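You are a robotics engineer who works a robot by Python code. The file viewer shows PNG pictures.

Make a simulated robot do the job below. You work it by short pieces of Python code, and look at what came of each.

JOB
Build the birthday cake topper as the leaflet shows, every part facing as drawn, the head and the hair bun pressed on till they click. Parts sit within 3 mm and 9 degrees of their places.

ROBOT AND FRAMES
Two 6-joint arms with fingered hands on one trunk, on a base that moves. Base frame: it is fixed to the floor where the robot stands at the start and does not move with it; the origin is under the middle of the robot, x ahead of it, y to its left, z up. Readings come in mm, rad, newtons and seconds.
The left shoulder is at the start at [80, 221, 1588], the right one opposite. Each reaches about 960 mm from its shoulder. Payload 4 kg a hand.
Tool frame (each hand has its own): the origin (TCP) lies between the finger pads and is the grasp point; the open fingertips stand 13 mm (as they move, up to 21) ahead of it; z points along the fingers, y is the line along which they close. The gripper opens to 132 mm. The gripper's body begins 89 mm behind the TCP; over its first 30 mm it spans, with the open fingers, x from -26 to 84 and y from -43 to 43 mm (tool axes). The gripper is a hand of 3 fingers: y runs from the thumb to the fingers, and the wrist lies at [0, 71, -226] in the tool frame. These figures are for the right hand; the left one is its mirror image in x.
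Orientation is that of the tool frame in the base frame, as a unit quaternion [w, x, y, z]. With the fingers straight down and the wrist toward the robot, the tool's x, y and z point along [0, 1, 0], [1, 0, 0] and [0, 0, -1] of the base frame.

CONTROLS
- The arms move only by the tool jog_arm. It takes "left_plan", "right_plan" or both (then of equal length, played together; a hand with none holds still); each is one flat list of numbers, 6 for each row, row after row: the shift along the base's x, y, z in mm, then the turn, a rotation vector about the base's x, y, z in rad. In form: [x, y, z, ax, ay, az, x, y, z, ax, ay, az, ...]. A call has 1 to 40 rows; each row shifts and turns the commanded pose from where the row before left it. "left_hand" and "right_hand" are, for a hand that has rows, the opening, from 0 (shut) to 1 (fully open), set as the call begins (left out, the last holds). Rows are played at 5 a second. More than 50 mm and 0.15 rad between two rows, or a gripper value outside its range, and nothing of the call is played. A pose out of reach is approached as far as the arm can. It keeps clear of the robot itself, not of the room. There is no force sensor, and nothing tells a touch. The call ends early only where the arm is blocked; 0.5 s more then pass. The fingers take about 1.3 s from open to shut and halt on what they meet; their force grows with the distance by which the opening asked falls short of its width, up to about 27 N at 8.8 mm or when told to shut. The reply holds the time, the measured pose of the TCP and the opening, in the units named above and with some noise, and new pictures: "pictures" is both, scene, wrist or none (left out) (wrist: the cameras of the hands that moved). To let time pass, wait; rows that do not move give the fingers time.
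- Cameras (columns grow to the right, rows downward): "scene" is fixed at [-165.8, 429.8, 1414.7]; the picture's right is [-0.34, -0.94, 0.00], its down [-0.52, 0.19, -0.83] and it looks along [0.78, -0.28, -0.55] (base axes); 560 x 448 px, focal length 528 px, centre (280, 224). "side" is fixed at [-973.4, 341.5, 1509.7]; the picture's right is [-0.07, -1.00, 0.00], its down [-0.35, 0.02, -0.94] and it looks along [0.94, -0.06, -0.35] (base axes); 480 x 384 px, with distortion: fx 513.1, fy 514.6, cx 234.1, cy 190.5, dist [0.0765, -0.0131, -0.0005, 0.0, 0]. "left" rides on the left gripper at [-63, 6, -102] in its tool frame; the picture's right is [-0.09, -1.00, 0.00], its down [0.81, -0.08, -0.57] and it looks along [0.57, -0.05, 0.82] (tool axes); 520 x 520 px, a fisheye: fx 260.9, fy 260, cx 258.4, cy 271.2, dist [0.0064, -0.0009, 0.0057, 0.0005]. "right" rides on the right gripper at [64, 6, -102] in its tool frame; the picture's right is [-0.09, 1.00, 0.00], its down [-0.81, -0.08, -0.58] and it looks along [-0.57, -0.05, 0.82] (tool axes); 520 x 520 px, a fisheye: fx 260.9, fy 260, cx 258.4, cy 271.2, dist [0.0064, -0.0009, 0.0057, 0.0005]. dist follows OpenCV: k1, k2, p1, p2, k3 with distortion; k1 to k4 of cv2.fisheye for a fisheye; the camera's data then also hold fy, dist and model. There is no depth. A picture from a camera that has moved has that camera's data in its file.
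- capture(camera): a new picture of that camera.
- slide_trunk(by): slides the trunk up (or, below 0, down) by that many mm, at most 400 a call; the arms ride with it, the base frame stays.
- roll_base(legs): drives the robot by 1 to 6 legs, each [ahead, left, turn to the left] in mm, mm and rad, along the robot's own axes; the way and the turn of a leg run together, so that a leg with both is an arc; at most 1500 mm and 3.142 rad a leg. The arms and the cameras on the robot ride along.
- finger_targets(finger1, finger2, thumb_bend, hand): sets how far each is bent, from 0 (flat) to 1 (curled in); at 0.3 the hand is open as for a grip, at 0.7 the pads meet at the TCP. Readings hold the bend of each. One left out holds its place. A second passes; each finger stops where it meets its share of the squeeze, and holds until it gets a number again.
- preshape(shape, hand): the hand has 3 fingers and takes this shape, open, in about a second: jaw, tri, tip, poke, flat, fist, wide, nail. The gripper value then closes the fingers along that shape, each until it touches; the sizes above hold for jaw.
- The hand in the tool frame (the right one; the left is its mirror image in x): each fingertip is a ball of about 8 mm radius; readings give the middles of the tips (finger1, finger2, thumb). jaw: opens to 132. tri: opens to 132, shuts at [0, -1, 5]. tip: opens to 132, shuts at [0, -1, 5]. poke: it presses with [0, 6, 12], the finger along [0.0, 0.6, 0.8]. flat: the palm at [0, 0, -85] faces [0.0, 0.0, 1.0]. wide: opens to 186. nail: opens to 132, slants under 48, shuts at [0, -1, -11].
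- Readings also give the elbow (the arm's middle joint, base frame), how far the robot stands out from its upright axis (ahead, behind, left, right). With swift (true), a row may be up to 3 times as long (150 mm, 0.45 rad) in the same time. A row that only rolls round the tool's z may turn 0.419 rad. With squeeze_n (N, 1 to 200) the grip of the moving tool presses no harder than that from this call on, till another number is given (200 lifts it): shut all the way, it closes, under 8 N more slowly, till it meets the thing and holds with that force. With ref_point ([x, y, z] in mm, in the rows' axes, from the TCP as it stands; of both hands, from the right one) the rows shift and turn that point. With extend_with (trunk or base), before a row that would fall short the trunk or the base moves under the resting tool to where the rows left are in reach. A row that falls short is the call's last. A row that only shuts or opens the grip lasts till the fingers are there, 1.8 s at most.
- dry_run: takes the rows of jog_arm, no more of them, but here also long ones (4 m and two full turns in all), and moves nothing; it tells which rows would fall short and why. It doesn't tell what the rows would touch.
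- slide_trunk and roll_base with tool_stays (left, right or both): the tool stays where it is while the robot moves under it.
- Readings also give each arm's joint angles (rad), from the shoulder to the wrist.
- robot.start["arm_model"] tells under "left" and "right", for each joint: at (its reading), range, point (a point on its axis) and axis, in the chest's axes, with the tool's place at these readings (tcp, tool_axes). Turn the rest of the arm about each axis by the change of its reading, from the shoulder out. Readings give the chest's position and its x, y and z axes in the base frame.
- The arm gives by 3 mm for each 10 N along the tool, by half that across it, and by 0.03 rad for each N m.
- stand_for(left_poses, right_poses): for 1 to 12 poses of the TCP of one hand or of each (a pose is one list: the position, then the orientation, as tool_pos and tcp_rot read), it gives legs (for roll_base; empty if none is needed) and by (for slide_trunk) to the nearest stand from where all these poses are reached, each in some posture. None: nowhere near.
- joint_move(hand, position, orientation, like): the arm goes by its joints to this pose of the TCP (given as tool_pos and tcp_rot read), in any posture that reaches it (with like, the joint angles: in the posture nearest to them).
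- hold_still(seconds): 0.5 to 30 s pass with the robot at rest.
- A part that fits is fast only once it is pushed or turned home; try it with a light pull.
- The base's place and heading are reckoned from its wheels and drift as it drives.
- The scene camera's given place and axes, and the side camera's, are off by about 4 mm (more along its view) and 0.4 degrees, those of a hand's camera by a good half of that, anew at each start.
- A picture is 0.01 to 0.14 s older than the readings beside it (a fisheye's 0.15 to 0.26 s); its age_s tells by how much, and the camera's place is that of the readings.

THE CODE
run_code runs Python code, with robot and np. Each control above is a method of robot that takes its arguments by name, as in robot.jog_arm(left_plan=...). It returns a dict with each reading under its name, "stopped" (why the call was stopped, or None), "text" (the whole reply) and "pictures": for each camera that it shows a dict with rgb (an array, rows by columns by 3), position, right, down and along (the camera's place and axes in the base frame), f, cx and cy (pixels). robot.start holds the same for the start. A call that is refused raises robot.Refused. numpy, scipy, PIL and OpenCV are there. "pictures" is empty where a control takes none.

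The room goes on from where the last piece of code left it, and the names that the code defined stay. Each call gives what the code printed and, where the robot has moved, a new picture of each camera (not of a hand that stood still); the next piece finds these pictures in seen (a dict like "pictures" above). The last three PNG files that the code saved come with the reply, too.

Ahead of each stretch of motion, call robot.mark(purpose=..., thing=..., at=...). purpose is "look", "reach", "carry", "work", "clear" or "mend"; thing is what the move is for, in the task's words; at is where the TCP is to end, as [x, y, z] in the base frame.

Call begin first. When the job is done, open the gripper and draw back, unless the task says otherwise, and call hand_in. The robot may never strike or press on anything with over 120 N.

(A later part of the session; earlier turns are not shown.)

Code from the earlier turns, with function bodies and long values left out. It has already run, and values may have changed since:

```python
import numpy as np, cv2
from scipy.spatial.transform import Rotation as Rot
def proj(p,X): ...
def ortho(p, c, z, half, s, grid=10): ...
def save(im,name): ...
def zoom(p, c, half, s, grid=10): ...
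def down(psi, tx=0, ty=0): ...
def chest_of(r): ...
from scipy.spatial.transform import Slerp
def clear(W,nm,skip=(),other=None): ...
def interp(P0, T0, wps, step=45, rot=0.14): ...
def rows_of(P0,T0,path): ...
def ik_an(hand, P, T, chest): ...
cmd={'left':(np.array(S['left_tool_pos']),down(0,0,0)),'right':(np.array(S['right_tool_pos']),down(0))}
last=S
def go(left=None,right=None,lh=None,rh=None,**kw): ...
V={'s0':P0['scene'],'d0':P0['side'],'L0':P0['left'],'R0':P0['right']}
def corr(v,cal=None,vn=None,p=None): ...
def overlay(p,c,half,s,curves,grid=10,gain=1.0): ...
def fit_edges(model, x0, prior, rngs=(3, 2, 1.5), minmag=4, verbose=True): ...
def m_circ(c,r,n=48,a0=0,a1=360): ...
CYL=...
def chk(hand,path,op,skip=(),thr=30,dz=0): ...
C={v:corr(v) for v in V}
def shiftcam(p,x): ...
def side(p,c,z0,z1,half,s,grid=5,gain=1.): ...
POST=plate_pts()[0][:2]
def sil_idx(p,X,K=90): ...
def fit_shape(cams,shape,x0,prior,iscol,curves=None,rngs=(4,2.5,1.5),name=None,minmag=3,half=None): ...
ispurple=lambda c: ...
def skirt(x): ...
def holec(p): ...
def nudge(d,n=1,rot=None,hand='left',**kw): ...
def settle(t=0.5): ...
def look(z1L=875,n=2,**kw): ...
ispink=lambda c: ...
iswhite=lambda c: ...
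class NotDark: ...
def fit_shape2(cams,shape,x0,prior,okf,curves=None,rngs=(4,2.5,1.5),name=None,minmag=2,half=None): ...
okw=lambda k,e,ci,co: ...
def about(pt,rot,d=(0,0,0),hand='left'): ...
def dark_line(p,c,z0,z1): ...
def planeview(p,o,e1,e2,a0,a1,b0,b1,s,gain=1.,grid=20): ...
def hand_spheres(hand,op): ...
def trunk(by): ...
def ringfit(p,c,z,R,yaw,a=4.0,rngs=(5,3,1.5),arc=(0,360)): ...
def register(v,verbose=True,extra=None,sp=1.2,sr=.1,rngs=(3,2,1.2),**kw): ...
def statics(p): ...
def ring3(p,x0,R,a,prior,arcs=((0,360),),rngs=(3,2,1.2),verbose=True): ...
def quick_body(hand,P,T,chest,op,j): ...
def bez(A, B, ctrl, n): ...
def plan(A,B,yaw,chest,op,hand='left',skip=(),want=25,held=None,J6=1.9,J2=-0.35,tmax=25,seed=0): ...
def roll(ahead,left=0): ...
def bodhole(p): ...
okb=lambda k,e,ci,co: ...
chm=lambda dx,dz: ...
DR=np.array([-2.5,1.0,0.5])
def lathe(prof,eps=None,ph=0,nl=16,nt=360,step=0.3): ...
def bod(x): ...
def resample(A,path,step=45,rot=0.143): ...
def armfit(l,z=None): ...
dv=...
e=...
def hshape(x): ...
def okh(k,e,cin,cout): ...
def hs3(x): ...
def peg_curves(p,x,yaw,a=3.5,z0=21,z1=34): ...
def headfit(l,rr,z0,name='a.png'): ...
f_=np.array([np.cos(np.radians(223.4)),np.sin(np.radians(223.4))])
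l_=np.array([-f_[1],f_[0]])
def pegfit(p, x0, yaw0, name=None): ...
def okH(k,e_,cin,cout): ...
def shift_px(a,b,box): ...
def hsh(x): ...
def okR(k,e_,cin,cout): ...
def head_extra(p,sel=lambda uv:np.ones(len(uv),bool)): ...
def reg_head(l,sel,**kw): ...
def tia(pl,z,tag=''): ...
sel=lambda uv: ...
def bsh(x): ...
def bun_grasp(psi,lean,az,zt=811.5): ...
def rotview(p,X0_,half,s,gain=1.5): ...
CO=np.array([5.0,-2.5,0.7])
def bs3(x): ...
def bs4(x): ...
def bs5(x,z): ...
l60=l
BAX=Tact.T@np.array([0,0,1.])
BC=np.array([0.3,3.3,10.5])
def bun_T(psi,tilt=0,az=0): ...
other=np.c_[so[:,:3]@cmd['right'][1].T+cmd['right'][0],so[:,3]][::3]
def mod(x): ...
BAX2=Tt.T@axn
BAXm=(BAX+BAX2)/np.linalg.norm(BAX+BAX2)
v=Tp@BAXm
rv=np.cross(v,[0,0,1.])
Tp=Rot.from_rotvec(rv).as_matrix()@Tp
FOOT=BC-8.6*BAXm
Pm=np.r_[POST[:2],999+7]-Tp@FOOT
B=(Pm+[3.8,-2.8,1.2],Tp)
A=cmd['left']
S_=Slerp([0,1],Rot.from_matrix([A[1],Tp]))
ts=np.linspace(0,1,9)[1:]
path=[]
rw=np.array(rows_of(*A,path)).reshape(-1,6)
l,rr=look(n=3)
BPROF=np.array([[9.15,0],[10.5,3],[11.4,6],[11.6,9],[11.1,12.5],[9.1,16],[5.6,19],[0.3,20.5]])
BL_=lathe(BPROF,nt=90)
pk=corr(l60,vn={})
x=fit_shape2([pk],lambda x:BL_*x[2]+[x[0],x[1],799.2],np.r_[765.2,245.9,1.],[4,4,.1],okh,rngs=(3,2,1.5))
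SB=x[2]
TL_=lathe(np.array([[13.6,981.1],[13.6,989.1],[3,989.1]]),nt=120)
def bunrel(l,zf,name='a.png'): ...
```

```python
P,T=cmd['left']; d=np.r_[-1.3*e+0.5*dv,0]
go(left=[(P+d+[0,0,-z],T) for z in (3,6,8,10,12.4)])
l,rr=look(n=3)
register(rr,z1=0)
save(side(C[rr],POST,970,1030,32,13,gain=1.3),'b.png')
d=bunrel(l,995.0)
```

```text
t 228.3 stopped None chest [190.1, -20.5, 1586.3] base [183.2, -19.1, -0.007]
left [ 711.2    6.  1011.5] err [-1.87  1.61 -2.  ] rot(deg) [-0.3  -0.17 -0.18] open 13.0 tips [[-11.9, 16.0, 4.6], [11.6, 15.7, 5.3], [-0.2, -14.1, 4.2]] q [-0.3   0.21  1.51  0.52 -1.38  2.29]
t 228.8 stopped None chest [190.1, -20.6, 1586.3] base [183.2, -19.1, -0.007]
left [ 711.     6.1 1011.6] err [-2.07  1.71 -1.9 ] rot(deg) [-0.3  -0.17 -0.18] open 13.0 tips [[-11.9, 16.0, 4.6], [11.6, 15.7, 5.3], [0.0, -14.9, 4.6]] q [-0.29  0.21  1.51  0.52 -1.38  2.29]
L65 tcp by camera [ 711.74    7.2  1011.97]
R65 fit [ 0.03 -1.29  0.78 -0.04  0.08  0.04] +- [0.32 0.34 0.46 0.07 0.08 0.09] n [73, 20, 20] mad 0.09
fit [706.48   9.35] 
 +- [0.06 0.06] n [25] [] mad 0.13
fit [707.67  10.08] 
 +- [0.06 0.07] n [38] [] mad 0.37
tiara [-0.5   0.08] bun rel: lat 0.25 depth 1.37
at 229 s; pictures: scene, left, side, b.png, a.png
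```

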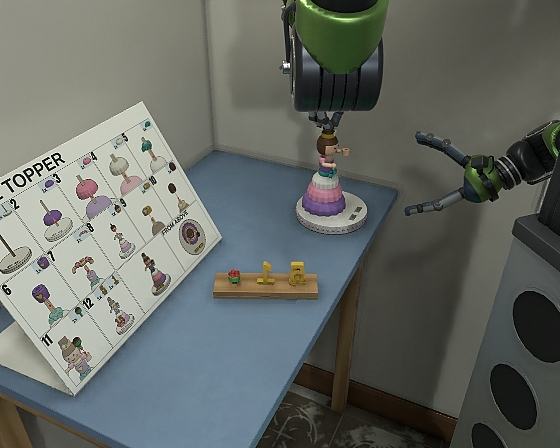

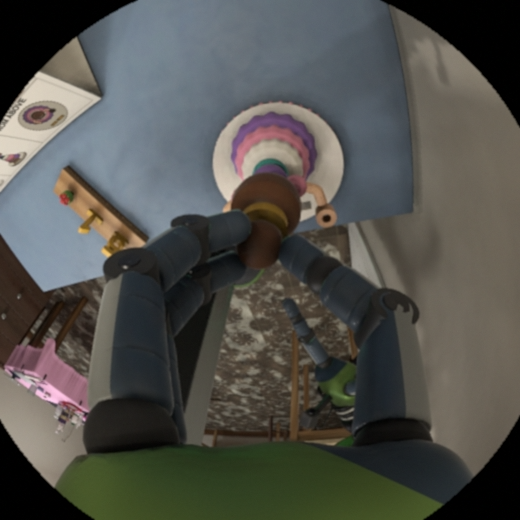

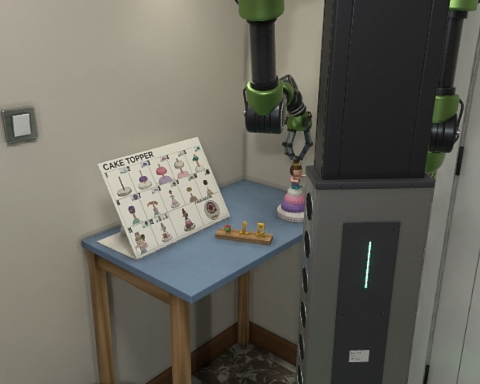

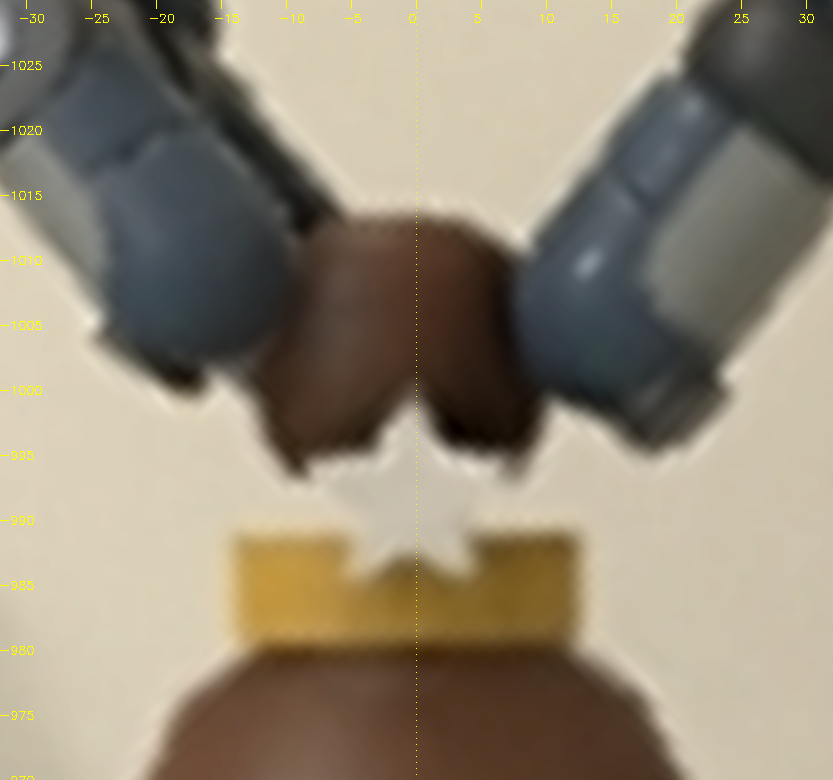

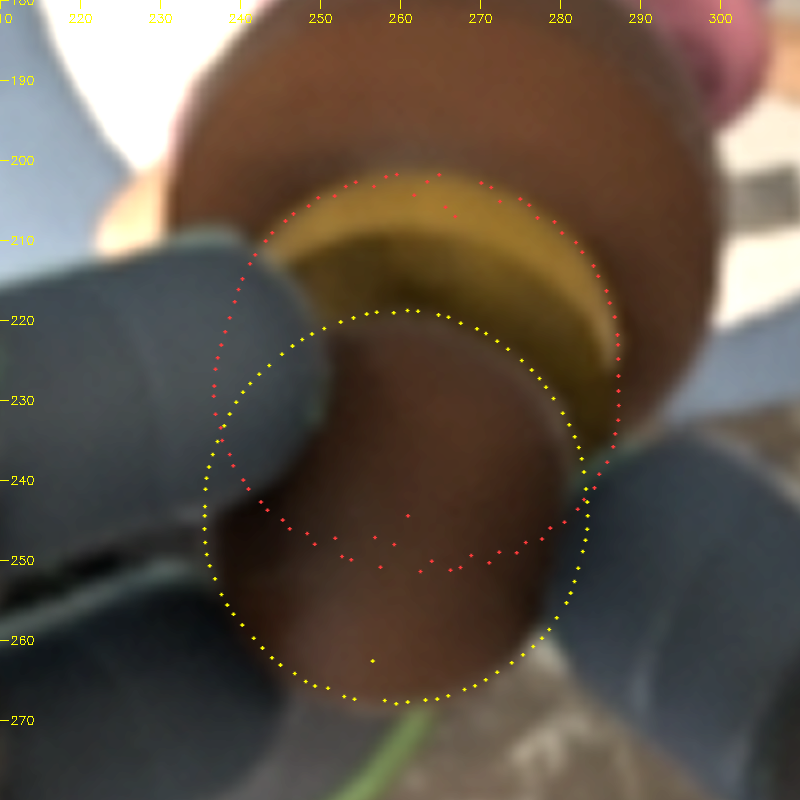

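```python
robot.mark(purpose='work',thing='hair bun',at=[711,6,1006])
P,T=cmd['left']; PB=P.copy()
go(left=[(P+[0,0,-z],T) for z in (2,4,6,8,9.5)],lh=0,squeeze_n=14)
l,rr=look(n=3)
register(rr,z1=0)
save(side(C[rr],POST,970,1030,32,13,gain=1.3),'b.png')
save(np.clip(np.hstack([zoom(V['L65'],(262,240),50,6),zoom(V[l],(262,240),50,6)])*1.5,0,255).astype(np.uint8),'a.png')
```

```text
t 230.2 stopped None chest [189.0, -21.0, 1585.8] base [183.2, -19.1, -0.007]
left [ 711.2    5.8 1007.2] err [-1.87  1.41  3.2 ] rot(deg) [-0.3  -0.17 -0.18] open 14.1 tips [[-11.9, 16.0, 4.6], [11.6, 15.7, 5.3], [-0.1, -12.6, 4.3]] q [-0.3   0.22  1.49  0.52 -1.36  2.28]
t 230.7 stopped None chest [189.2, -21.1, 1585.7] base [183.2, -19.1, -0.007]
left [ 711.5    5.7 1007.2] err [-1.57  1.31  3.2 ] rot(deg) [-0.3  -0.17 -0.18] open 14.2 tips [[-11.9, 16.0, 4.6], [11.6, 15.7, 5.3], [-0.4, -12.8, 3.3]] q [-0.3   0.22  1.49  0.52 -1.36  2.28]
L66 tcp by camera [ 711.6     5.98 1007.15]
R66 fit [-0.77 -0.49  1.79  0.02  0.03  0.11] +- [0.33 0.35 0.43 0.07 0.07 0.09] n [73, 20, 20] mad 0.09
at 231 s; pictures: scene, left, side, b.png, a.png
```

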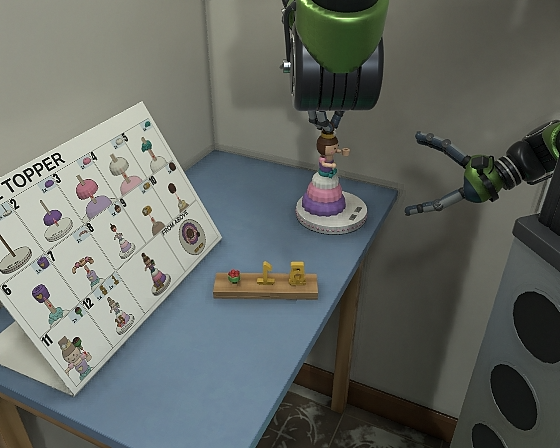

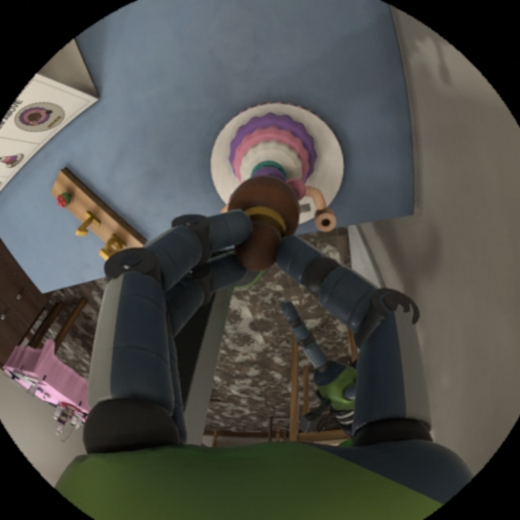

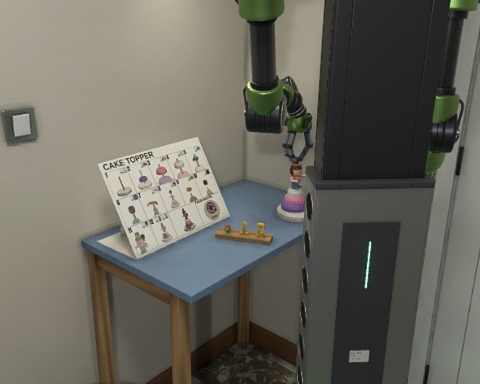

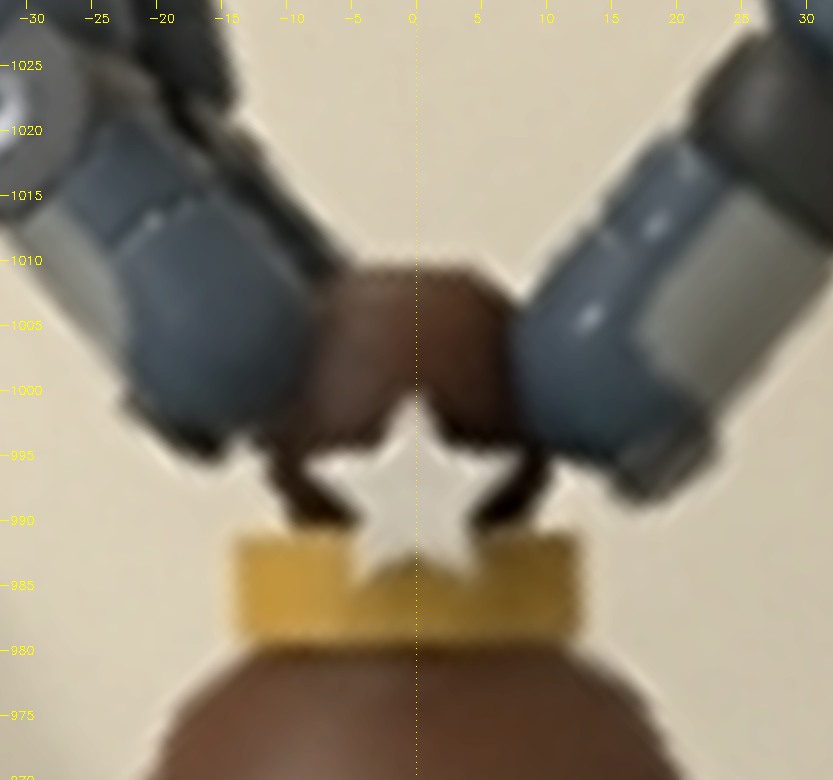

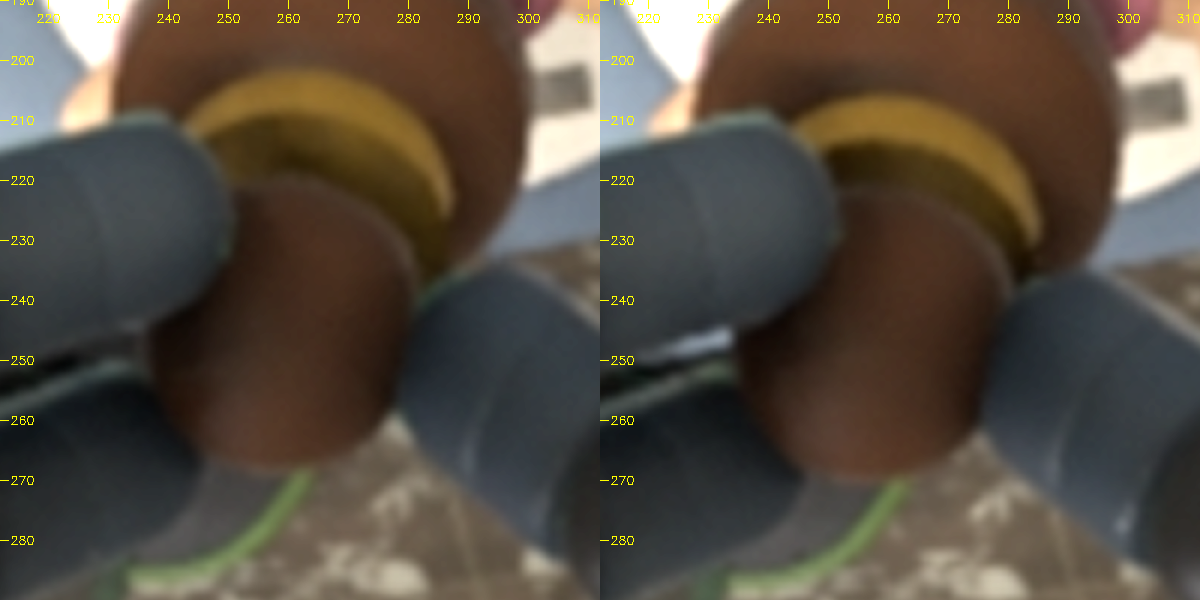

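```python
l66,r66=l,rr
P,T=cmd['left']
go(left=[(P+[0,0,-1.5],T),(P+[0,0,-3],T),(P+[0,0,-3],T),(P+[0,0,1],T),(P+[0,0,4.5],T)])
go(left=[(P+[0,0,4.5],T),(P+[0,0,6],T),(P+[0,0,7.5],T),(P+[0,0,9.3],T)],lh=0,squeeze_n=2)
l,rr=look(n=3)
register(rr,z1=0)
save(np.hstack([side(C[r66],POST,970,1030,27,11,gain=1.3),side(C[rr],POST,970,1030,27,11,gain=1.3)]),'b.png')
save(np.hstack([zoom(V[r66],(240,190),110,3),zoom(V[rr],(240,190),110,3)]),'a.png')
```

```text
t 232.0 stopped None chest [189.8, -21.0, 1587.2] base [183.2, -19.1, -0.007]
left [ 711.3    5.7 1007.7] err [-1.77  1.31 -0.8 ] rot(deg) [-0.29 -0.16 -0.05] open 14.1 tips [[-11.9, 16.0, 4.6], [11.6, 15.7, 5.3], [-0.4, -12.8, 3.3]] q [-0.3   0.21  1.49  0.52 -1.36  2.29]
t 233.3 stopped None chest [189.7, -21.0, 1587.5] base [183.2, -19.1, -0.007]
left [ 711.1    6.  1011.8] err [-1.97  1.61 -1.5 ] rot(deg) [-0.38 -0.3  -0.16] open 11.8 tips [[-11.8, 17.1, 4.6], [11.8, 15.1, 4.9], [0.0, -14.6, 4.7]] q [-0.3   0.21  1.51  0.52 -1.38  2.29]
t 233.9 stopped None chest [189.7, -20.9, 1587.5] base [183.2, -19.1, -0.007]
left [ 711.3    6.  1011.8] err [-1.77  1.61 -1.5 ] rot(deg) [-0.38 -0.3  -0.16] open 11.9 tips [[-11.8, 17.1, 4.6], [11.8, 15.1, 4.9], [0.1, -15.0, 3.8]] q [-0.3   0.21  1.51  0.52 -1.38  2.29]
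L67 tcp by camera [ 711.4     5.79 1012.67]
R67 fit [-0.73 -0.35  2.14 -0.02  0.06  0.07] +- [0.32 0.34 0.45 0.07 0.08 0.09] n [73, 20, 20] mad 0.08
at 235 s; pictures: scene, left, side, b.png, a.png
```

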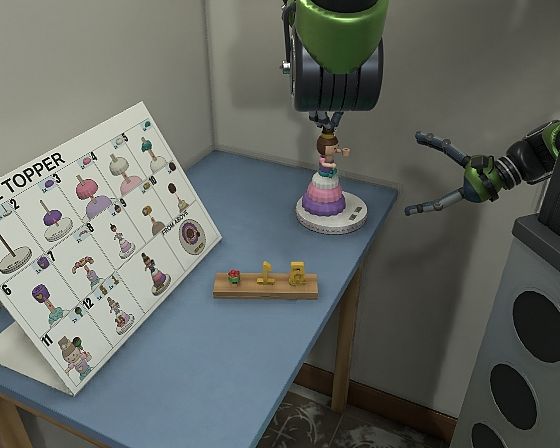

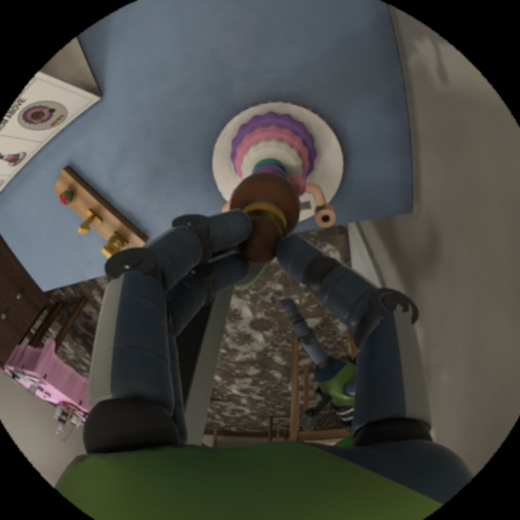

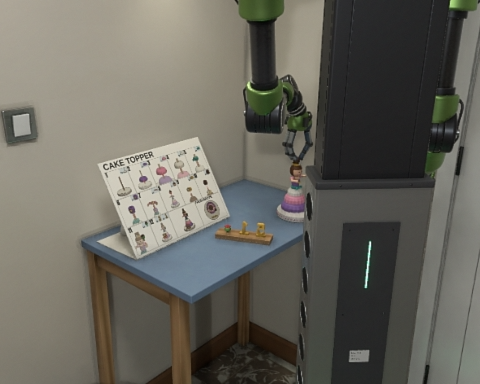

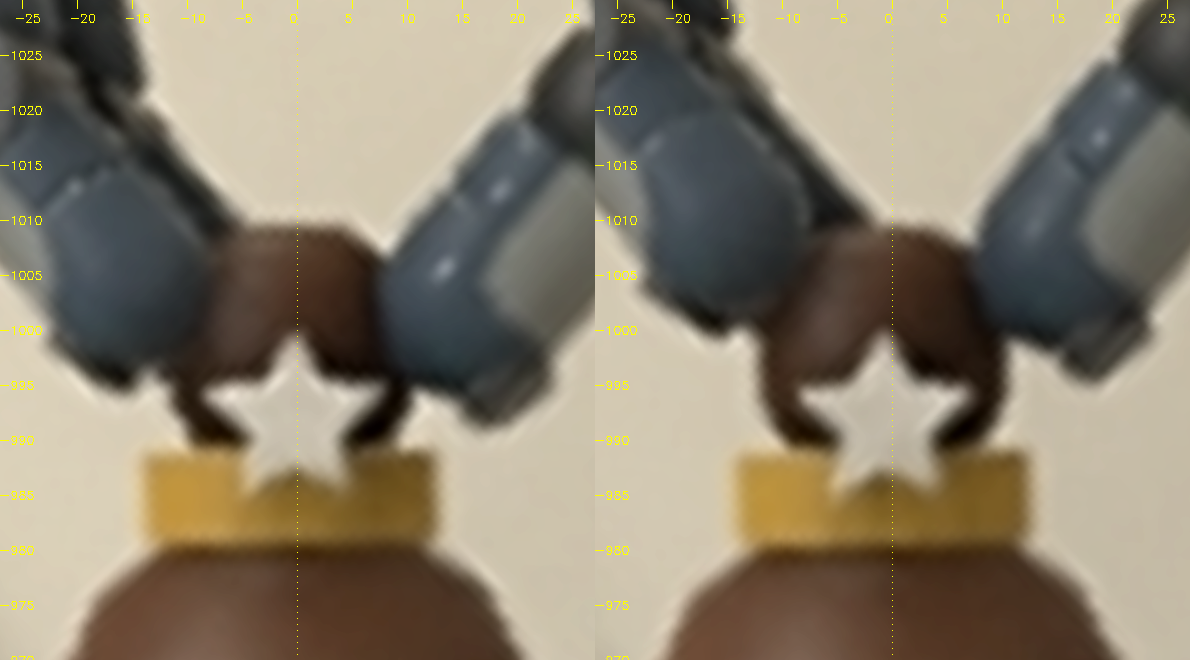

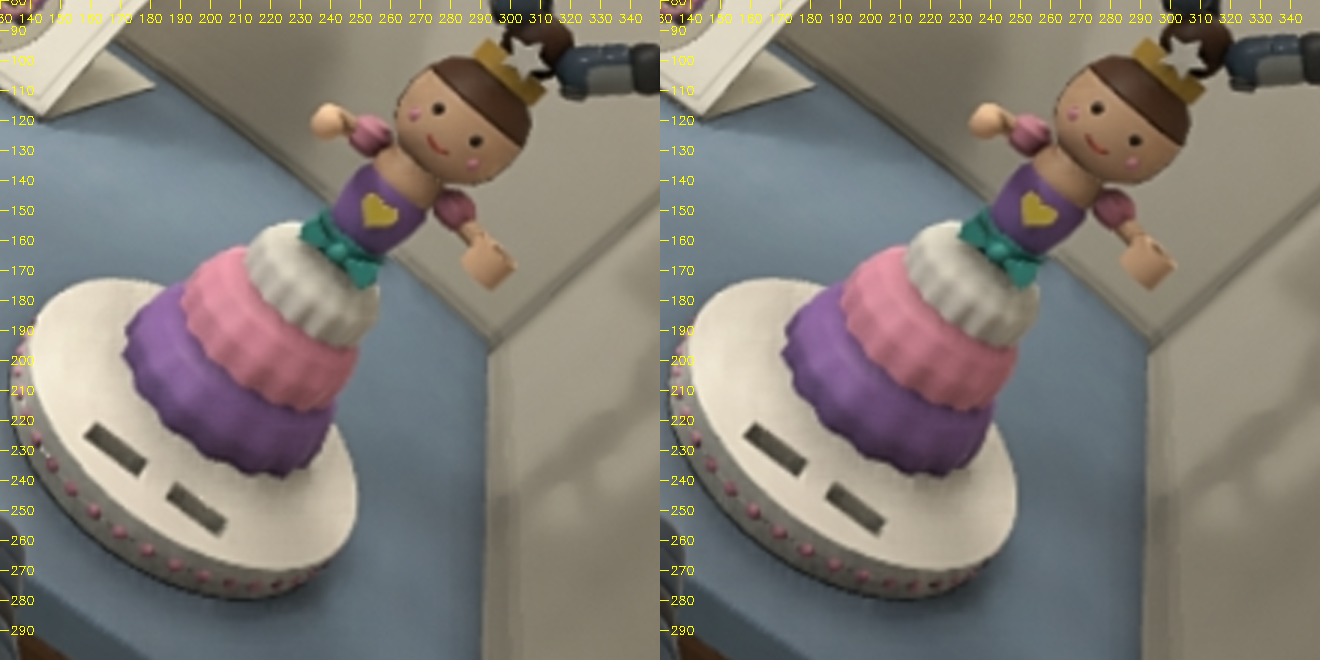

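```python
BQ0=np.array([531,257.]); ON0=np.array([511,207.]); FV0=np.array([491,152.])
for nm,c in (('bq',BQ0),('one',ON0),('five',FV0)):
    out=[]
    for k,v in V.items():
        if v['rgb'].shape[0]==520:
            uv=proj(v,np.r_[c,835]); d=v['position']-np.r_[c,835]
            if np.hypot(uv[0]-260,uv[1]-265)<275 and 5<uv[0]<515 and 5<uv[1]<515: out.append((round(np.linalg.norm(d)),k,round(np.degrees(np.arctan2(d[1],d[0]))),round(np.degrees(np.arcsin(d[2]/np.linalg.norm(d))))))
    print(nm,sorted(out)[:16])
def getc(k):
    return C[k] if k in C else shiftcam(corr(k,vn={}),np.r_[DR,0,0,0])
save(np.hstack([rotview(getc(k),np.r_[BQ0,828],28,7,1.3) for k in ('L41','L60','R67','L67')]),'a.png')
save(np.hstack([rotview(getc(k),np.r_[ON0,835],35,6,1.3) for k in ('L41','L60','R67','L67')]),'b.png')
save(np.hstack([rotview(getc(k),np.r_[FV0,835],35,6,1.3) for k in ('L63','L57','R67','L67')]),'c.png')
```

```text
bq [(163, 'Lpk', 171, 18), (183, 'L12', 171, 31), (276, 'L51', -86, 17), (277, 'L50', -86, 17), (280, 'L52', -86, 20), (280, 'Lb', -86, 20), (282, 'L49', -87, 21), (288, 'L60', -16, 16), (288, 'L61', -16, 16), (291, 'L59', -17, 16), (297, 'L58', -17, 19), (297, 'L62', -17, 20), (343, 'L57', -17, 35), (362, 'L0', -33, 60), (395, 'L56', -41, 41), (402, 'L55', -41, 42)]
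one [(232, 'L50', -80, 20), (232, 'L51', -80, 21), (236, 'L52', -80, 24), (236, 'Lb', -80, 24), (238, 'L49', -81, 25), (298, 'L60', -5, 15), (298, 'L61', -5, 15), (300, 'L59', -6, 15), (306, 'L58', -6, 19), (306, 'L62', -6, 19), (351, 'L57', -6, 34), (361, 'L0', -16, 60), (384, 'L25', -56, 37), (385, 'L56', -31, 42), (389, 'L26', -56, 38), (390, 'L24', -56, 38)]
five [(187, 'L51', -70, 26), (188, 'L50', -70, 25), (193, 'L52', -70, 30), (193, 'Lb', -70, 30), (195, 'L49', -71, 32), (360, 'L63', -30, 40), (361, 'L25', -46, 40), (361, 'R25', -99, 23), (363, 'R26', -98, 24), (364, 'R22', -99, 24), (365, 'L26', -46, 41), (365, 'R23', -98, 24), (365, 'R24', -98, 24), (367, 'L23', -46, 41), (367, 'L24', -46, 41), (367, 'L57', 5, 32)]
at 235 s; pictures: a.png, b.png, c.png
```

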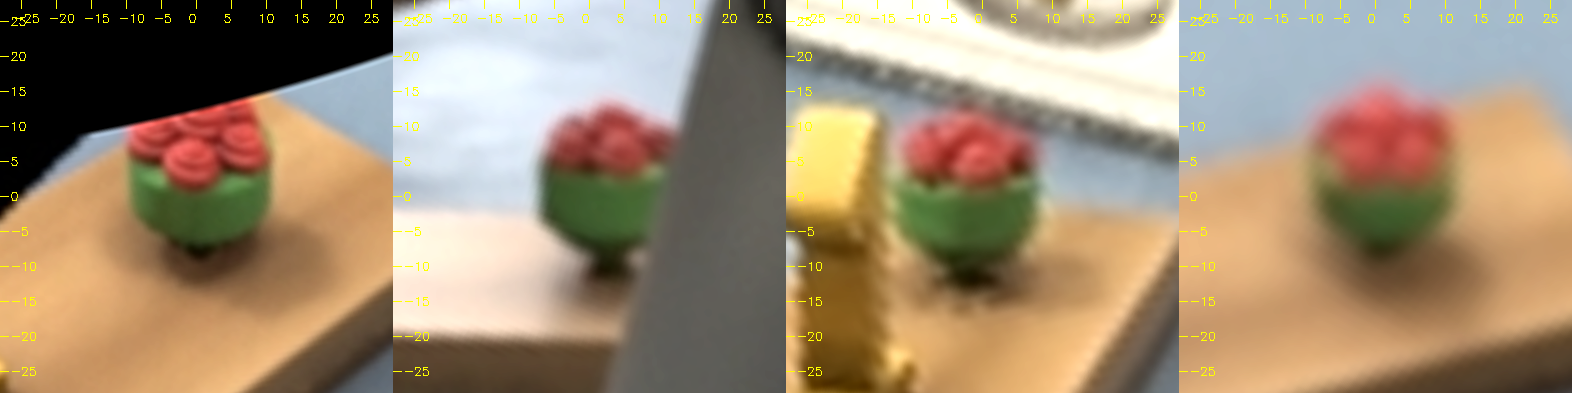

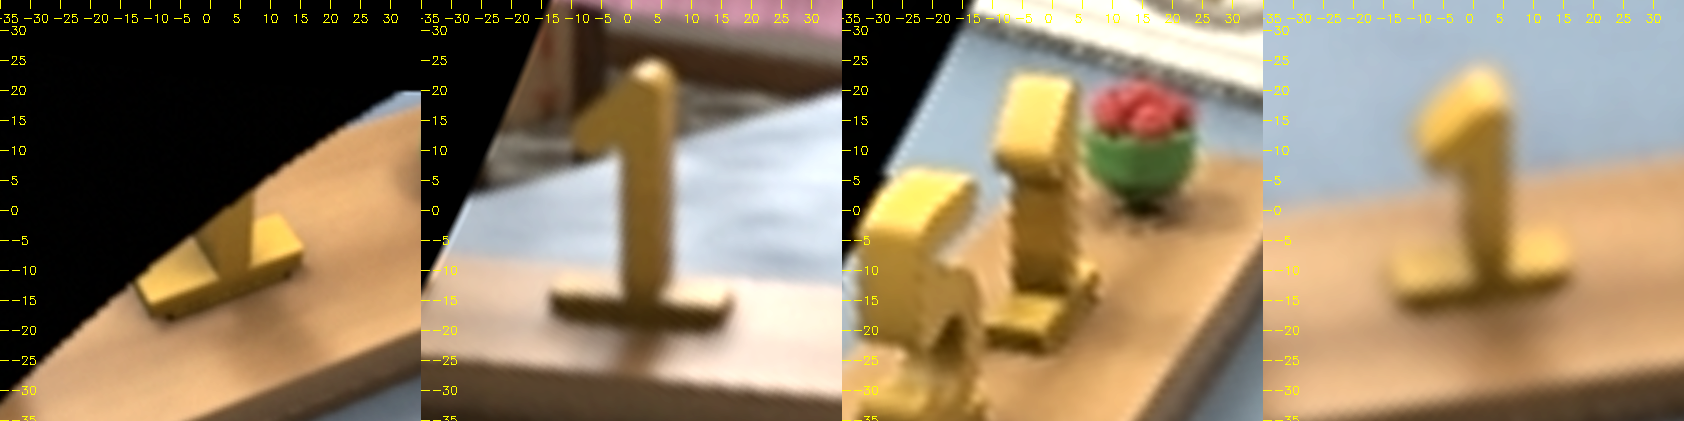

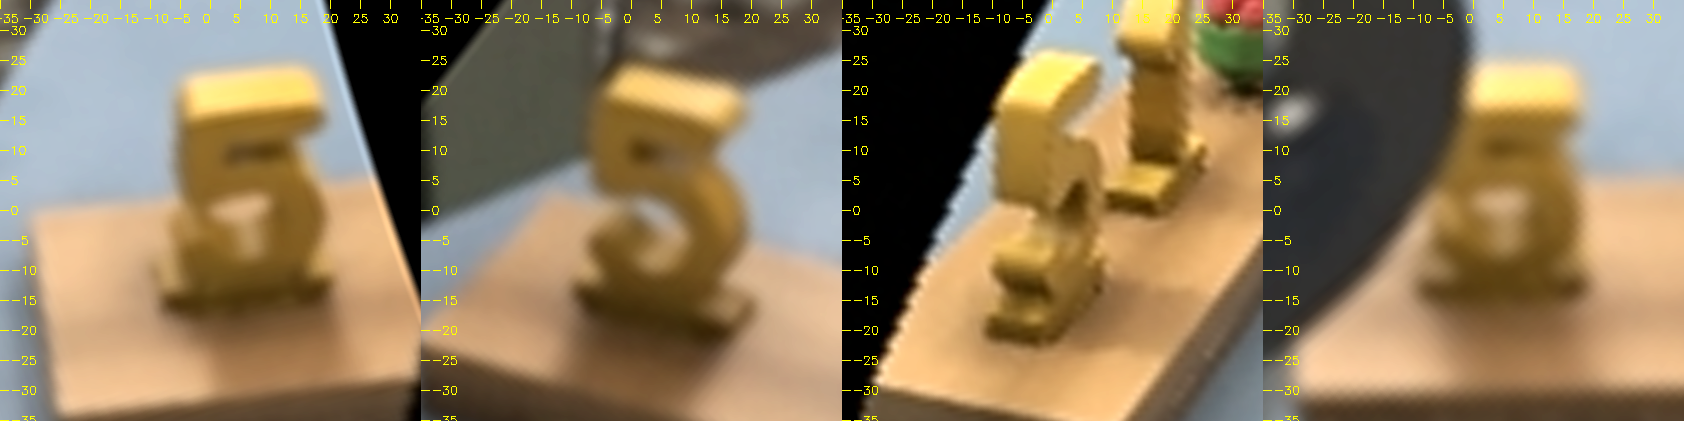

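```python
okG=lambda k,e_,cin,cout:(np.array(cin)[:,1]>np.array(cin)[:,0]*1.1)&(np.array(cout)[:,0]>np.array(cout)[:,1]*1.0)
def qsh(x): return lathe(np.array([[3,x[2]-x[4]-x[5]],[x[3],x[2]-x[4]],[x[3],x[2]]]),nt=90)+[x[0],x[1],0]
for k in ('L67','L64'): register(k,z1=0,slots=(),sp=3,verbose=False)
x=fit_shape2([C['L41'],C['R67'],C['L64'],C['R49']],qsh,np.r_[BQ0+[0,0],832,10.2,8,6],[2,2,.3,.5,1,1],okG,rngs=(3,2,1.2))
BQ=x
for k in ('L44','L45','L46','L53','L64'):
    c=POST[:2]+26.6*f_+36.9*l_
    xx=fit_edges(lambda x:[(C[k],*m_circ([x[0],x[1],940.9],x[2],30))],[c[0],c[1],3.3],[2,2,.5],rngs=(3,2,1.2),minmag=2)
save(np.hstack([ortho(C[k],c,940.9,20,10) for k in ('L44','L64')]),'a.png')
```

```text
fit [529.16 262.34 831.95  10.29   8.61   9.48] 
 +- [0.12 0.27 0.3  0.06 0.4  0.27] n [37, 41, 9, 2] [] mad 0.23
fit [713.46 -36.33   3.33] +- [0.05 0.06 0.04] n [29] mad 0.07
fit [713.48 -36.17   3.36] +- [0.05 0.06 0.04] n [28] mad 0.09
fit [713.46 -36.05   3.34] +- [0.05 0.05 0.03] n [28] mad 0.06
fit [713.24 -35.76   2.87] +- [0.09 0.11 0.07] n [25] mad 0.15
fit [713.67 -36.18   2.92] +- [0.07 0.07 0.05] n [30] mad 0.08
at 235 s; pictures: a.png
```

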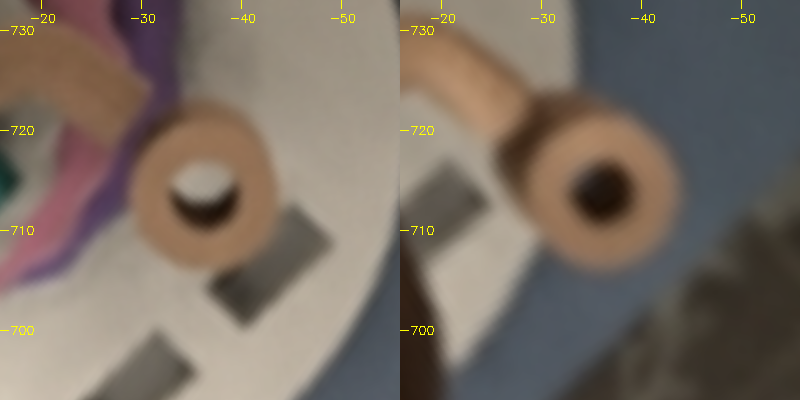

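```python
RH=np.array([713.5,-36.15]); BQ0=np.array([530.,259.5])
CYL['bunP']=(tuple(POST[:2]),11.8,989,1010); CYL.pop('pegP',None); CYL.pop('armsP',None)
def fl(f,l): return tuple(POST[:2]+f*f_+l*l_)
CYL['neck']=(fl(0,0),14,929,942); CYL['shL']=(fl(0,18.7),8,929,943); CYL['shR']=(fl(0,-18.7),8,929,943)
CYL['elL']=(fl(5,31),5,930,939); CYL['faL']=(fl(15,35),5,930,939); CYL['ring']=(tuple(RH),7.6,930,941)
CYL['elR']=(fl(5,-31),5,930,939); CYL['faR']=(fl(15,-32),5,930,939); CYL['free']=(fl(27,-30),6,929,941)
CYL['bow']=(fl(17,0),14,897,912); CYL['sashP']=(fl(0,0),17,895,906)
CYL['bouquet']=(tuple(BQ0),11,815,842); CYL['one']=((511,208),15,815,860); CYL['five']=((491,156),15,815,860)
def leanT(psi,lean,az):
    ax=np.array([-np.sin(np.radians(az)),np.cos(np.radians(az)),0]); return Rot.from_rotvec(np.radians(lean)*ax).as_matrix()@down(psi)
def evalp(Pq,Tq,op,skip=(),dzc=0,dxc=0):
    j,D=ik_an('left',Pq+CO,Tq,chm(dxc,dzc))
    if j is None: return None,D,None
    W_,nm=quick_body('left',Pq,Tq,chm(dxc,dzc),op,j); cl=clear(W_,nm,skip,other); k=min(cl,key=lambda k:cl[k][0])
    return j,D,(round(float(cl[k][0]),1),k,cl[k][1])
ch=chest_of(last); QT=np.array([0,1.7,4.7]); res=[]
low=('ring','faL','elL','shL','neck','shR','elR','faR','free')
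for psi in range(-10,41,5):
  for lean in (0,8,12,16):
    for az in ([0] if lean==0 else range(150,331,20)):
        Tq=leanT(psi,lean,az); Pq=np.r_[RH,953]-Tq@QT
        j,D,c=evalp(Pq,Tq,26,low); j2,D2,c2=evalp(Pq+[0,0,25],Tq,16,low)
        if j is None or j2 is None: continue
        res.append((lean,psi,az,round(float(j2['J6']),2),round(D),c,c2))
for lean in (0,8,12,16):
    rs=[r_ for r_ in res if r_[0]==lean and (lean==0 or r_[3]<1.86)]
    for r_ in sorted(rs,key=lambda r_:-min(r_[5][0],r_[6][0]))[:7]: print(r_)
for psi in range(-40,130,15):
    o=[]
    for dz in (0,25):
        Tq=down(psi); j,D,c=evalp(np.r_[BQ0,834+dz],Tq,30,('bouquet','rack','table')); o.append((round(float(j['J6']),2),round(float(j['J1']),2),round(float(j['J2']),2),round(D),c))
    print(psi,o)
```

```text
(0, -10, 0, 1.99, 701, (12.4, 'headP', 'tip'), (8.9, 'headP', 'tip'))
(0, -5, 0, 1.98, 700, (10.5, 'headP', 'tip'), (7.3, 'headP', 'tip'))
(0, 0, 0, 1.96, 698, (8.5, 'headP', 'tip'), (5.7, 'headP', 'tip'))
(0, 5, 0, 1.95, 695, (6.5, 'headP', 'tip'), (4.1, 'headP', 'tip'))
(0, 10, 0, 1.93, 693, (4.5, 'headP', 'tip'), (2.6, 'headP', 'tip'))
(0, 15, 0, 1.91, 690, (2.6, 'headP', 'tip'), (1.1, 'headP', 'tip'))
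(0, 20, 0, 1.88, 687, (0.6, 'headP', 'tip'), (-0.3, 'headP', 'tip'))
(8, 20, 150, 1.84, 658, (0.6, 'headP', 'tip'), (-0.3, 'headP', 'tip'))
(8, 20, 210, 1.84, 667, (0.6, 'headP', 'tip'), (-0.3, 'headP', 'tip'))
(8, 20, 230, 1.85, 676, (0.7, 'headP', 'tip'), (-0.3, 'headP', 'tip'))
(8, 20, 170, 1.83, 657, (0.6, 'headP', 'tip'), (-0.4, 'headP', 'tip'))
(8, 20, 190, 1.83, 660, (0.6, 'headP', 'tip'), (-0.4, 'headP', 'tip'))
(8, 25, 250, 1.84, 682, (-1.1, 'headP', 'tip'), (-1.5, 'headP', 'tip'))
(8, 25, 270, 1.85, 693, (-1.1, 'headP', 'tip'), (-1.5, 'headP', 'tip'))
(12, 10, 170, 1.85, 649, (4.3, 'headP', 'tip'), (2.4, 'headP', 'tip'))
(12, 15, 210, 1.85, 662, (2.5, 'headP', 'tip'), (1.1, 'headP', 'tip'))
(12, 15, 150, 1.83, 648, (2.1, 'headP', 'tip'), (1.0, 'headP', 'tip'))
(12, 15, 170, 1.82, 647, (2.4, 'headP', 'tip'), (1.0, 'headP', 'tip'))
(12, 15, 190, 1.83, 652, (2.4, 'headP', 'tip'), (1.0, 'headP', 'tip'))
(12, 20, 250, 1.85, 688, (0.9, 'headP', 'tip'), (-0.1, 'headP', 'tip'))
(12, 20, 290, 1.85, 717, (0.9, 'headP', 'tip'), (-0.1, 'headP', 'tip'))
(16, 0, 170, 1.85, 640, (8.0, 'headP', 'tip'), (5.4, 'headP', 'tip'))
(16, 5, 150, 1.84, 639, (5.8, 'headP', 'tip'), (3.9, 'headP', 'tip'))
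(16, 5, 190, 1.85, 646, (6.2, 'headP', 'tip'), (3.9, 'headP', 'tip'))
(16, 5, 170, 1.83, 638, (6.1, 'headP', 'tip'), (3.8, 'headP', 'tip'))
(16, 10, 210, 1.85, 658, (4.4, 'headP', 'tip'), (2.6, 'headP', 'tip'))
(16, 10, 150, 1.82, 637, (3.4, 'headP', 'tip'), (2.4, 'headP', 'tip'))
(16, 10, 190, 1.82, 643, (4.2, 'headP', 'tip'), (2.4, 'headP', 'tip'))
-40 [(1.67, 0.04, 0.03, 615, (16.5, 'one', 'tip')), (1.75, 0.04, 0.0, 594, (16.5, 'one', 'tip'))]
-25 [(1.75, 0.09, 0.06, 620, (22.9, 'one', 'tip')), (1.82, 0.09, 0.03, 599, (22.9, 'one', 'tip'))]
-10 [(1.79, 0.14, 0.08, 624, (29.7, 'one', 'tip')), (1.87, 0.14, 0.05, 604, (29.7, 'one', 'tip'))]
5 [(1.82, 0.19, 0.09, 627, (28.5, 'one', 'tip')), (1.9, 0.19, 0.06, 606, (28.7, 'one', 'tip'))]
20 [(1.82, 0.25, 0.09, 626, (20.3, 'one', 'tip')), (1.9, 0.25, 0.06, 606, (21.7, 'one', 'tip'))]
35 [(1.79, 0.3, 0.08, 624, (9.8, 'one', 'finger')), (1.87, 0.3, 0.05, 604, (14.3, 'one', 'tip'))]
50 [(1.74, 0.35, 0.06, 620, (-0.9, 'one', 'tip')), (1.82, 0.35, 0.03, 599, (8.2, 'one', 'tip'))]
65 [(1.67, 0.4, 0.03, 614, (-7.8, 'one', 'tip')), (1.74, 0.4, -0.0, 593, (4.7, 'one', 'tip'))]
80 [(1.57, 0.43, -0.01, 607, (-7.8, 'one', 'tip')), (1.64, 0.43, -0.04, 586, (4.6, 'one', 'tip'))]
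95 [(1.45, 0.46, -0.05, 599, (-1.2, 'one', 'tip')), (1.51, 0.46, -0.08, 577, (8.0, 'one', 'tip'))]
110 [(1.31, 0.48, -0.1, 591, (9.5, 'one', 'finger')), (1.36, 0.48, -0.13, 569, (14.1, 'one', 'tip'))]
125 [(1.14, 0.48, -0.15, 582, (19.9, 'one', 'tip')), (1.19, 0.48, -0.17, 560, (21.5, 'one', 'tip'))]
at 235 s; pictures: none, as the robot has not moved
```

```python
for psi in (-165,-155,-150,-145,-135):
    Tq=down(psi); Pq=np.r_[RH,953]-Tq@QT
    print(psi,[evalp(Pq+[0,0,dz],Tq,op,low)[2] for dz,op in ((0,28),(25,16),(50,28))])
Tg=down(-22); Pg=np.r_[BQ0,829.5]-Tg@QT
P,T=cmd['left']; A1=(P+[0,0,20],T)
Bh=(Pg+[4.5,-2,1]+[0,0,24],Tg)
path=plan(A1,Bh,-135,chm(0,0),36,J6=1.83,tmax=30,want=30,seed=1)
full=[(P+[0,0,9],T),A1]+path
chk('left',full,36,thr=30)
for P_,T_ in full[::2]+[full[-1]]:
    j,D=ik_an('left',P_,T_,chm(0,0)); print(P_.round(),'tilt %.0f'%np.degrees(np.arccos(-T_[2,2])),'psi %.0f'%np.degrees(np.arctan2(T_[1,1],T_[0,1])),round(j['J6'],2),round(j['J2'],2),round(D))
```

```text
-165 [(10.7, 'headP', 'tip'), (6.9, 'headP', 'tip'), (13.4, 'starP', 'tip')]
-155 [(11.4, 'headP', 'tip'), (10.2, 'headP', 'tip'), (17.5, 'starP', 'tip')]
-150 [(9.4, 'headP', 'tip'), (8.9, 'headP', 'tip'), (19.1, 'headP', 'tip')]
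-145 [(7.3, 'headP', 'tip'), (7.3, 'headP', 'tip'), (17.5, 'bunP', 'tip')]
-135 [(2.2, 'headP', 'tip'), (3.7, 'headP', 'tip'), (12.9, 'bunP', 'tip')]
plan cost 856 ctrl [-10.  -3.  78.   4. -15. -19.  71. -24.   4. -14. -14.   1.] rows 33 ends [[15.53, 1.34, 565.62], [10.88, 1.83, 599.81]]
left rows 35 ikerr 0.0 q_end [ 0.1  -0.08  1.39 -0.32 -1.94 -0.5 ] margin [1.57 1.08 0.69 2.27 0.07 0.67] maxstep 0.12
    ['bunP 8 tip@0', 'bouquet 9 tip@33', 'starP 17 tip@0', 'tiaraP 22 tip@0', 'one 23 tip@32', 'headP 26 tip@0']
   dry: every row is in reach
[ 713.    4. 1022.] tilt 7 psi 113 1.31 0.33 572
[ 706.   11. 1043.] tilt 5 psi 105 1.4 0.3 549
[ 695.   25. 1057.] tilt 6 psi 92 1.51 0.25 522
[ 687.   37. 1065.] tilt 10 psi 80 1.6 0.21 503
[ 683.   50. 1066.] tilt 14 psi 69 1.68 0.17 491
[ 680.   62. 1063.] tilt 18 psi 60 1.73 0.14 486
[ 678.   74. 1055.] tilt 20 psi 52 1.77 0.11 486
[ 677.   86. 1043.] tilt 23 psi 45 1.8 0.1 491
[ 675.   99. 1028.] tilt 24 psi 39 1.82 0.09 499
[ 673.  112. 1010.] tilt 25 psi 33 1.83 0.08 510
[669. 126. 991.] tilt 25 psi 27 1.83 0.08 523
[663. 140. 971.] tilt 25 psi 21 1.83 0.08 537
[653. 156. 949.] tilt 23 psi 15 1.83 0.08 551
[640. 173. 928.] tilt 21 psi 9 1.83 0.08 563
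[622. 192. 908.] tilt 18 psi 2 1.83 0.08 575
[598. 212. 890.] tilt 13 psi -6 1.83 0.07 584
[569. 234. 873.] tilt 7 psi -14 1.83 0.05 593
[533. 258. 859.] tilt 0 psi -22 1.83 0.03 600
[533. 258. 859.] tilt 0 psi -22 1.83 0.03 600
at 235 s; pictures: scene, side
```

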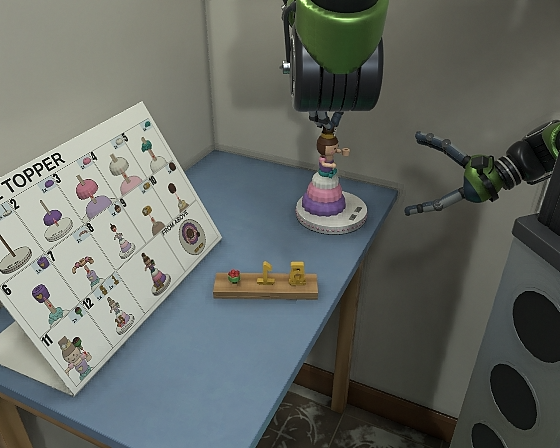

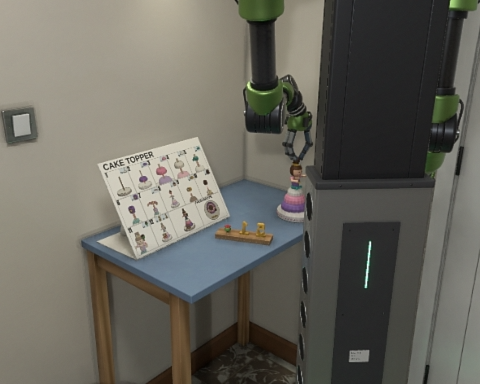

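```python
Tg=down(-25); Pg=np.r_[BQ0,829.5]-Tg@QT
Bh=(Pg+[4.5,-2,1]+[0,0,27],Tg)
cands=[]
for seed in (2,3,4):
    path=plan(A1,Bh,-138,chm(0,0),36,J6=1.83,tmax=14,want=20,seed=seed)
    pp=resample(A1,path,step=32,rot=0.14); L_=sum(np.linalg.norm(a[0]-b[0]) for a,b in zip([A1]+pp,pp)); cands.append((len(pp),L_,pp)); print(len(pp),round(L_),max(p[0][2] for p in pp))
pp=min(cands,key=lambda c:c[1]+10*c[0])[2]
full=[(P+[0,0,9],T),A1]+pp
chk('left',full,36,thr=30)
for P_,T_ in full[::2]+[full[-1]]:
    j,D=ik_an('left',P_,T_,chm(0,0)); print(P_.round(),'tilt %.0f'%np.degrees(np.arccos(-T_[2,2])),'psi %.0f'%np.degrees(np.arctan2(T_[1,1],T_[0,1])),round(j['J6'],2),round(j['J2'],2),round(D))
```

```text
plan cost 802 ctrl [-80.  82. -29.   4.  -0.   4.  33.  -9.   9.  -0. -18.   7.] rows 27 ends [[15.53, 1.34, 565.62], [12.98, 1.83, 596.35]]
21 369 1023.2066534864077
plan cost 812 ctrl [-78.  43. -28.   6.  -4. -13.  40. -26.  27.   0. -19.   1.] rows 27 ends [[15.53, 1.34, 565.62], [12.98, 1.83, 596.35]]
19 370 1021.7310103723221
plan cost 869 ctrl [  4. -24.  43. -22.  -6. -22.  57. -38.  20.  10. -23.   9.] rows 38 ends [[15.53, 1.34, 565.62], [12.98, 1.83, 596.35]]
21 371 1041.2853459663652
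left rows 21 ikerr 0.0 q_end [ 0.09 -0.08  1.41 -0.35 -1.93 -0.55] margin [1.57 0.93 0.75 2.32 0.07 0.67] maxstep 0.16
    ['bunP -3 tip@2', 'starP 4 tip@2', 'bouquet 13 tip@20', 'tiaraP 16 tip@2', 'headP 17 tip@3', 'one 21 tip@18']
   dry: every row is in reach
[ 713.    4. 1022.] tilt 7 psi 113 1.31 0.33 572
[ 690.   22. 1022.] tilt 7 psi 105 1.39 0.27 553
[ 650.   56. 1000.] tilt 8 psi 91 1.49 0.15 531
[620.  85. 982.] tilt 10 psi 76 1.57 0.04 515
[599. 111. 967.] tilt 14 psi 62 1.63 -0.04 505
[591. 132. 955.] tilt 19 psi 47 1.66 -0.09 501
[591. 150. 944.] tilt 22 psi 32 1.69 -0.11 504
[593. 170. 931.] tilt 23 psi 15 1.72 -0.1 517
[586. 195. 912.] tilt 18 psi -0 1.78 -0.06 537
[564. 225. 889.] tilt 10 psi -13 1.82 -0.02 564
[533. 258. 862.] tilt 0 psi -25 1.83 0.02 596
[533. 258. 862.] tilt 0 psi -25 1.83 0.02 596
at 235 s; pictures: scene, side
```

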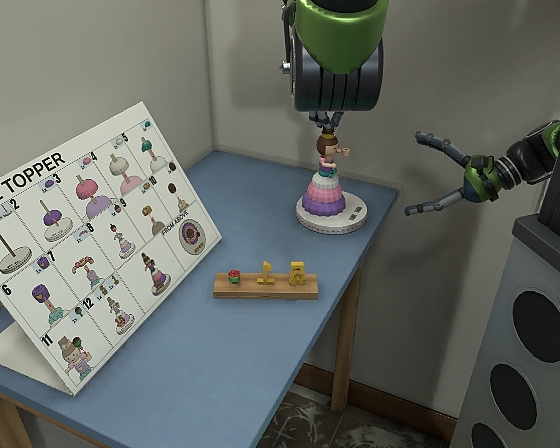

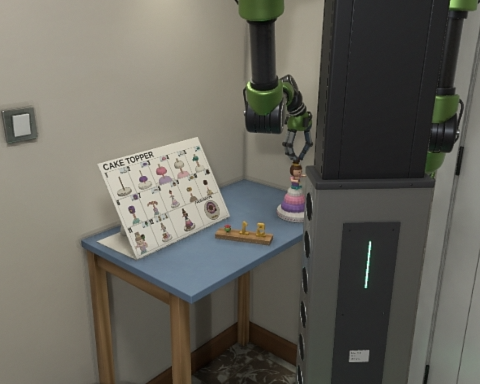

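```python
add=[20,26,24,18,11,5]
pp2=[(q[0]+[0,0,add[i] if i<len(add) else 0],q[1]) for i,q in enumerate(pp)]
full=[(P+[0,0,10],T),(P+[0,0,24],T)]+pp2
chk('left',interp(P,T,full[:8],step=8)[1:],36,thr=30)
chk('left',full,36,thr=30)
print(np.array([q[0] for q in full[:9]]).round())
```

```text
left rows 26 ikerr 0.0 q_end [-0.21 -0.1   1.8   0.5  -1.71  1.46] margin [1.57 1.05 0.76 2.32 0.3  0.67] maxstep 0.05
    ['bunP 9 tip@0', 'starP 18 tip@0', 'tiaraP 22 tip@0', 'headP 27 tip@0']
   dry: every row is in reach
left rows 21 ikerr 0.0 q_end [ 0.09 -0.08  1.41 -0.35 -1.93 -0.55] margin [1.57 0.93 0.75 2.32 0.07 0.67] maxstep 0.16
    ['bunP 9 tip@0', 'bouquet 13 tip@20', 'starP 18 tip@0', 'one 21 tip@18', 'tiaraP 22 tip@0', 'headP 27 tip@0']
   dry: every row is in reach
[[ 713.    4. 1023.]
 [ 713.    4. 1037.]
 [ 690.   22. 1042.]
 [ 669.   39. 1037.]
 [ 650.   56. 1024.]
 [ 634.   71. 1009.]
 [ 620.   85.  993.]
 [ 608.   99.  979.]
 [ 599.  111.  967.]]
at 235 s; pictures: scene, side
```

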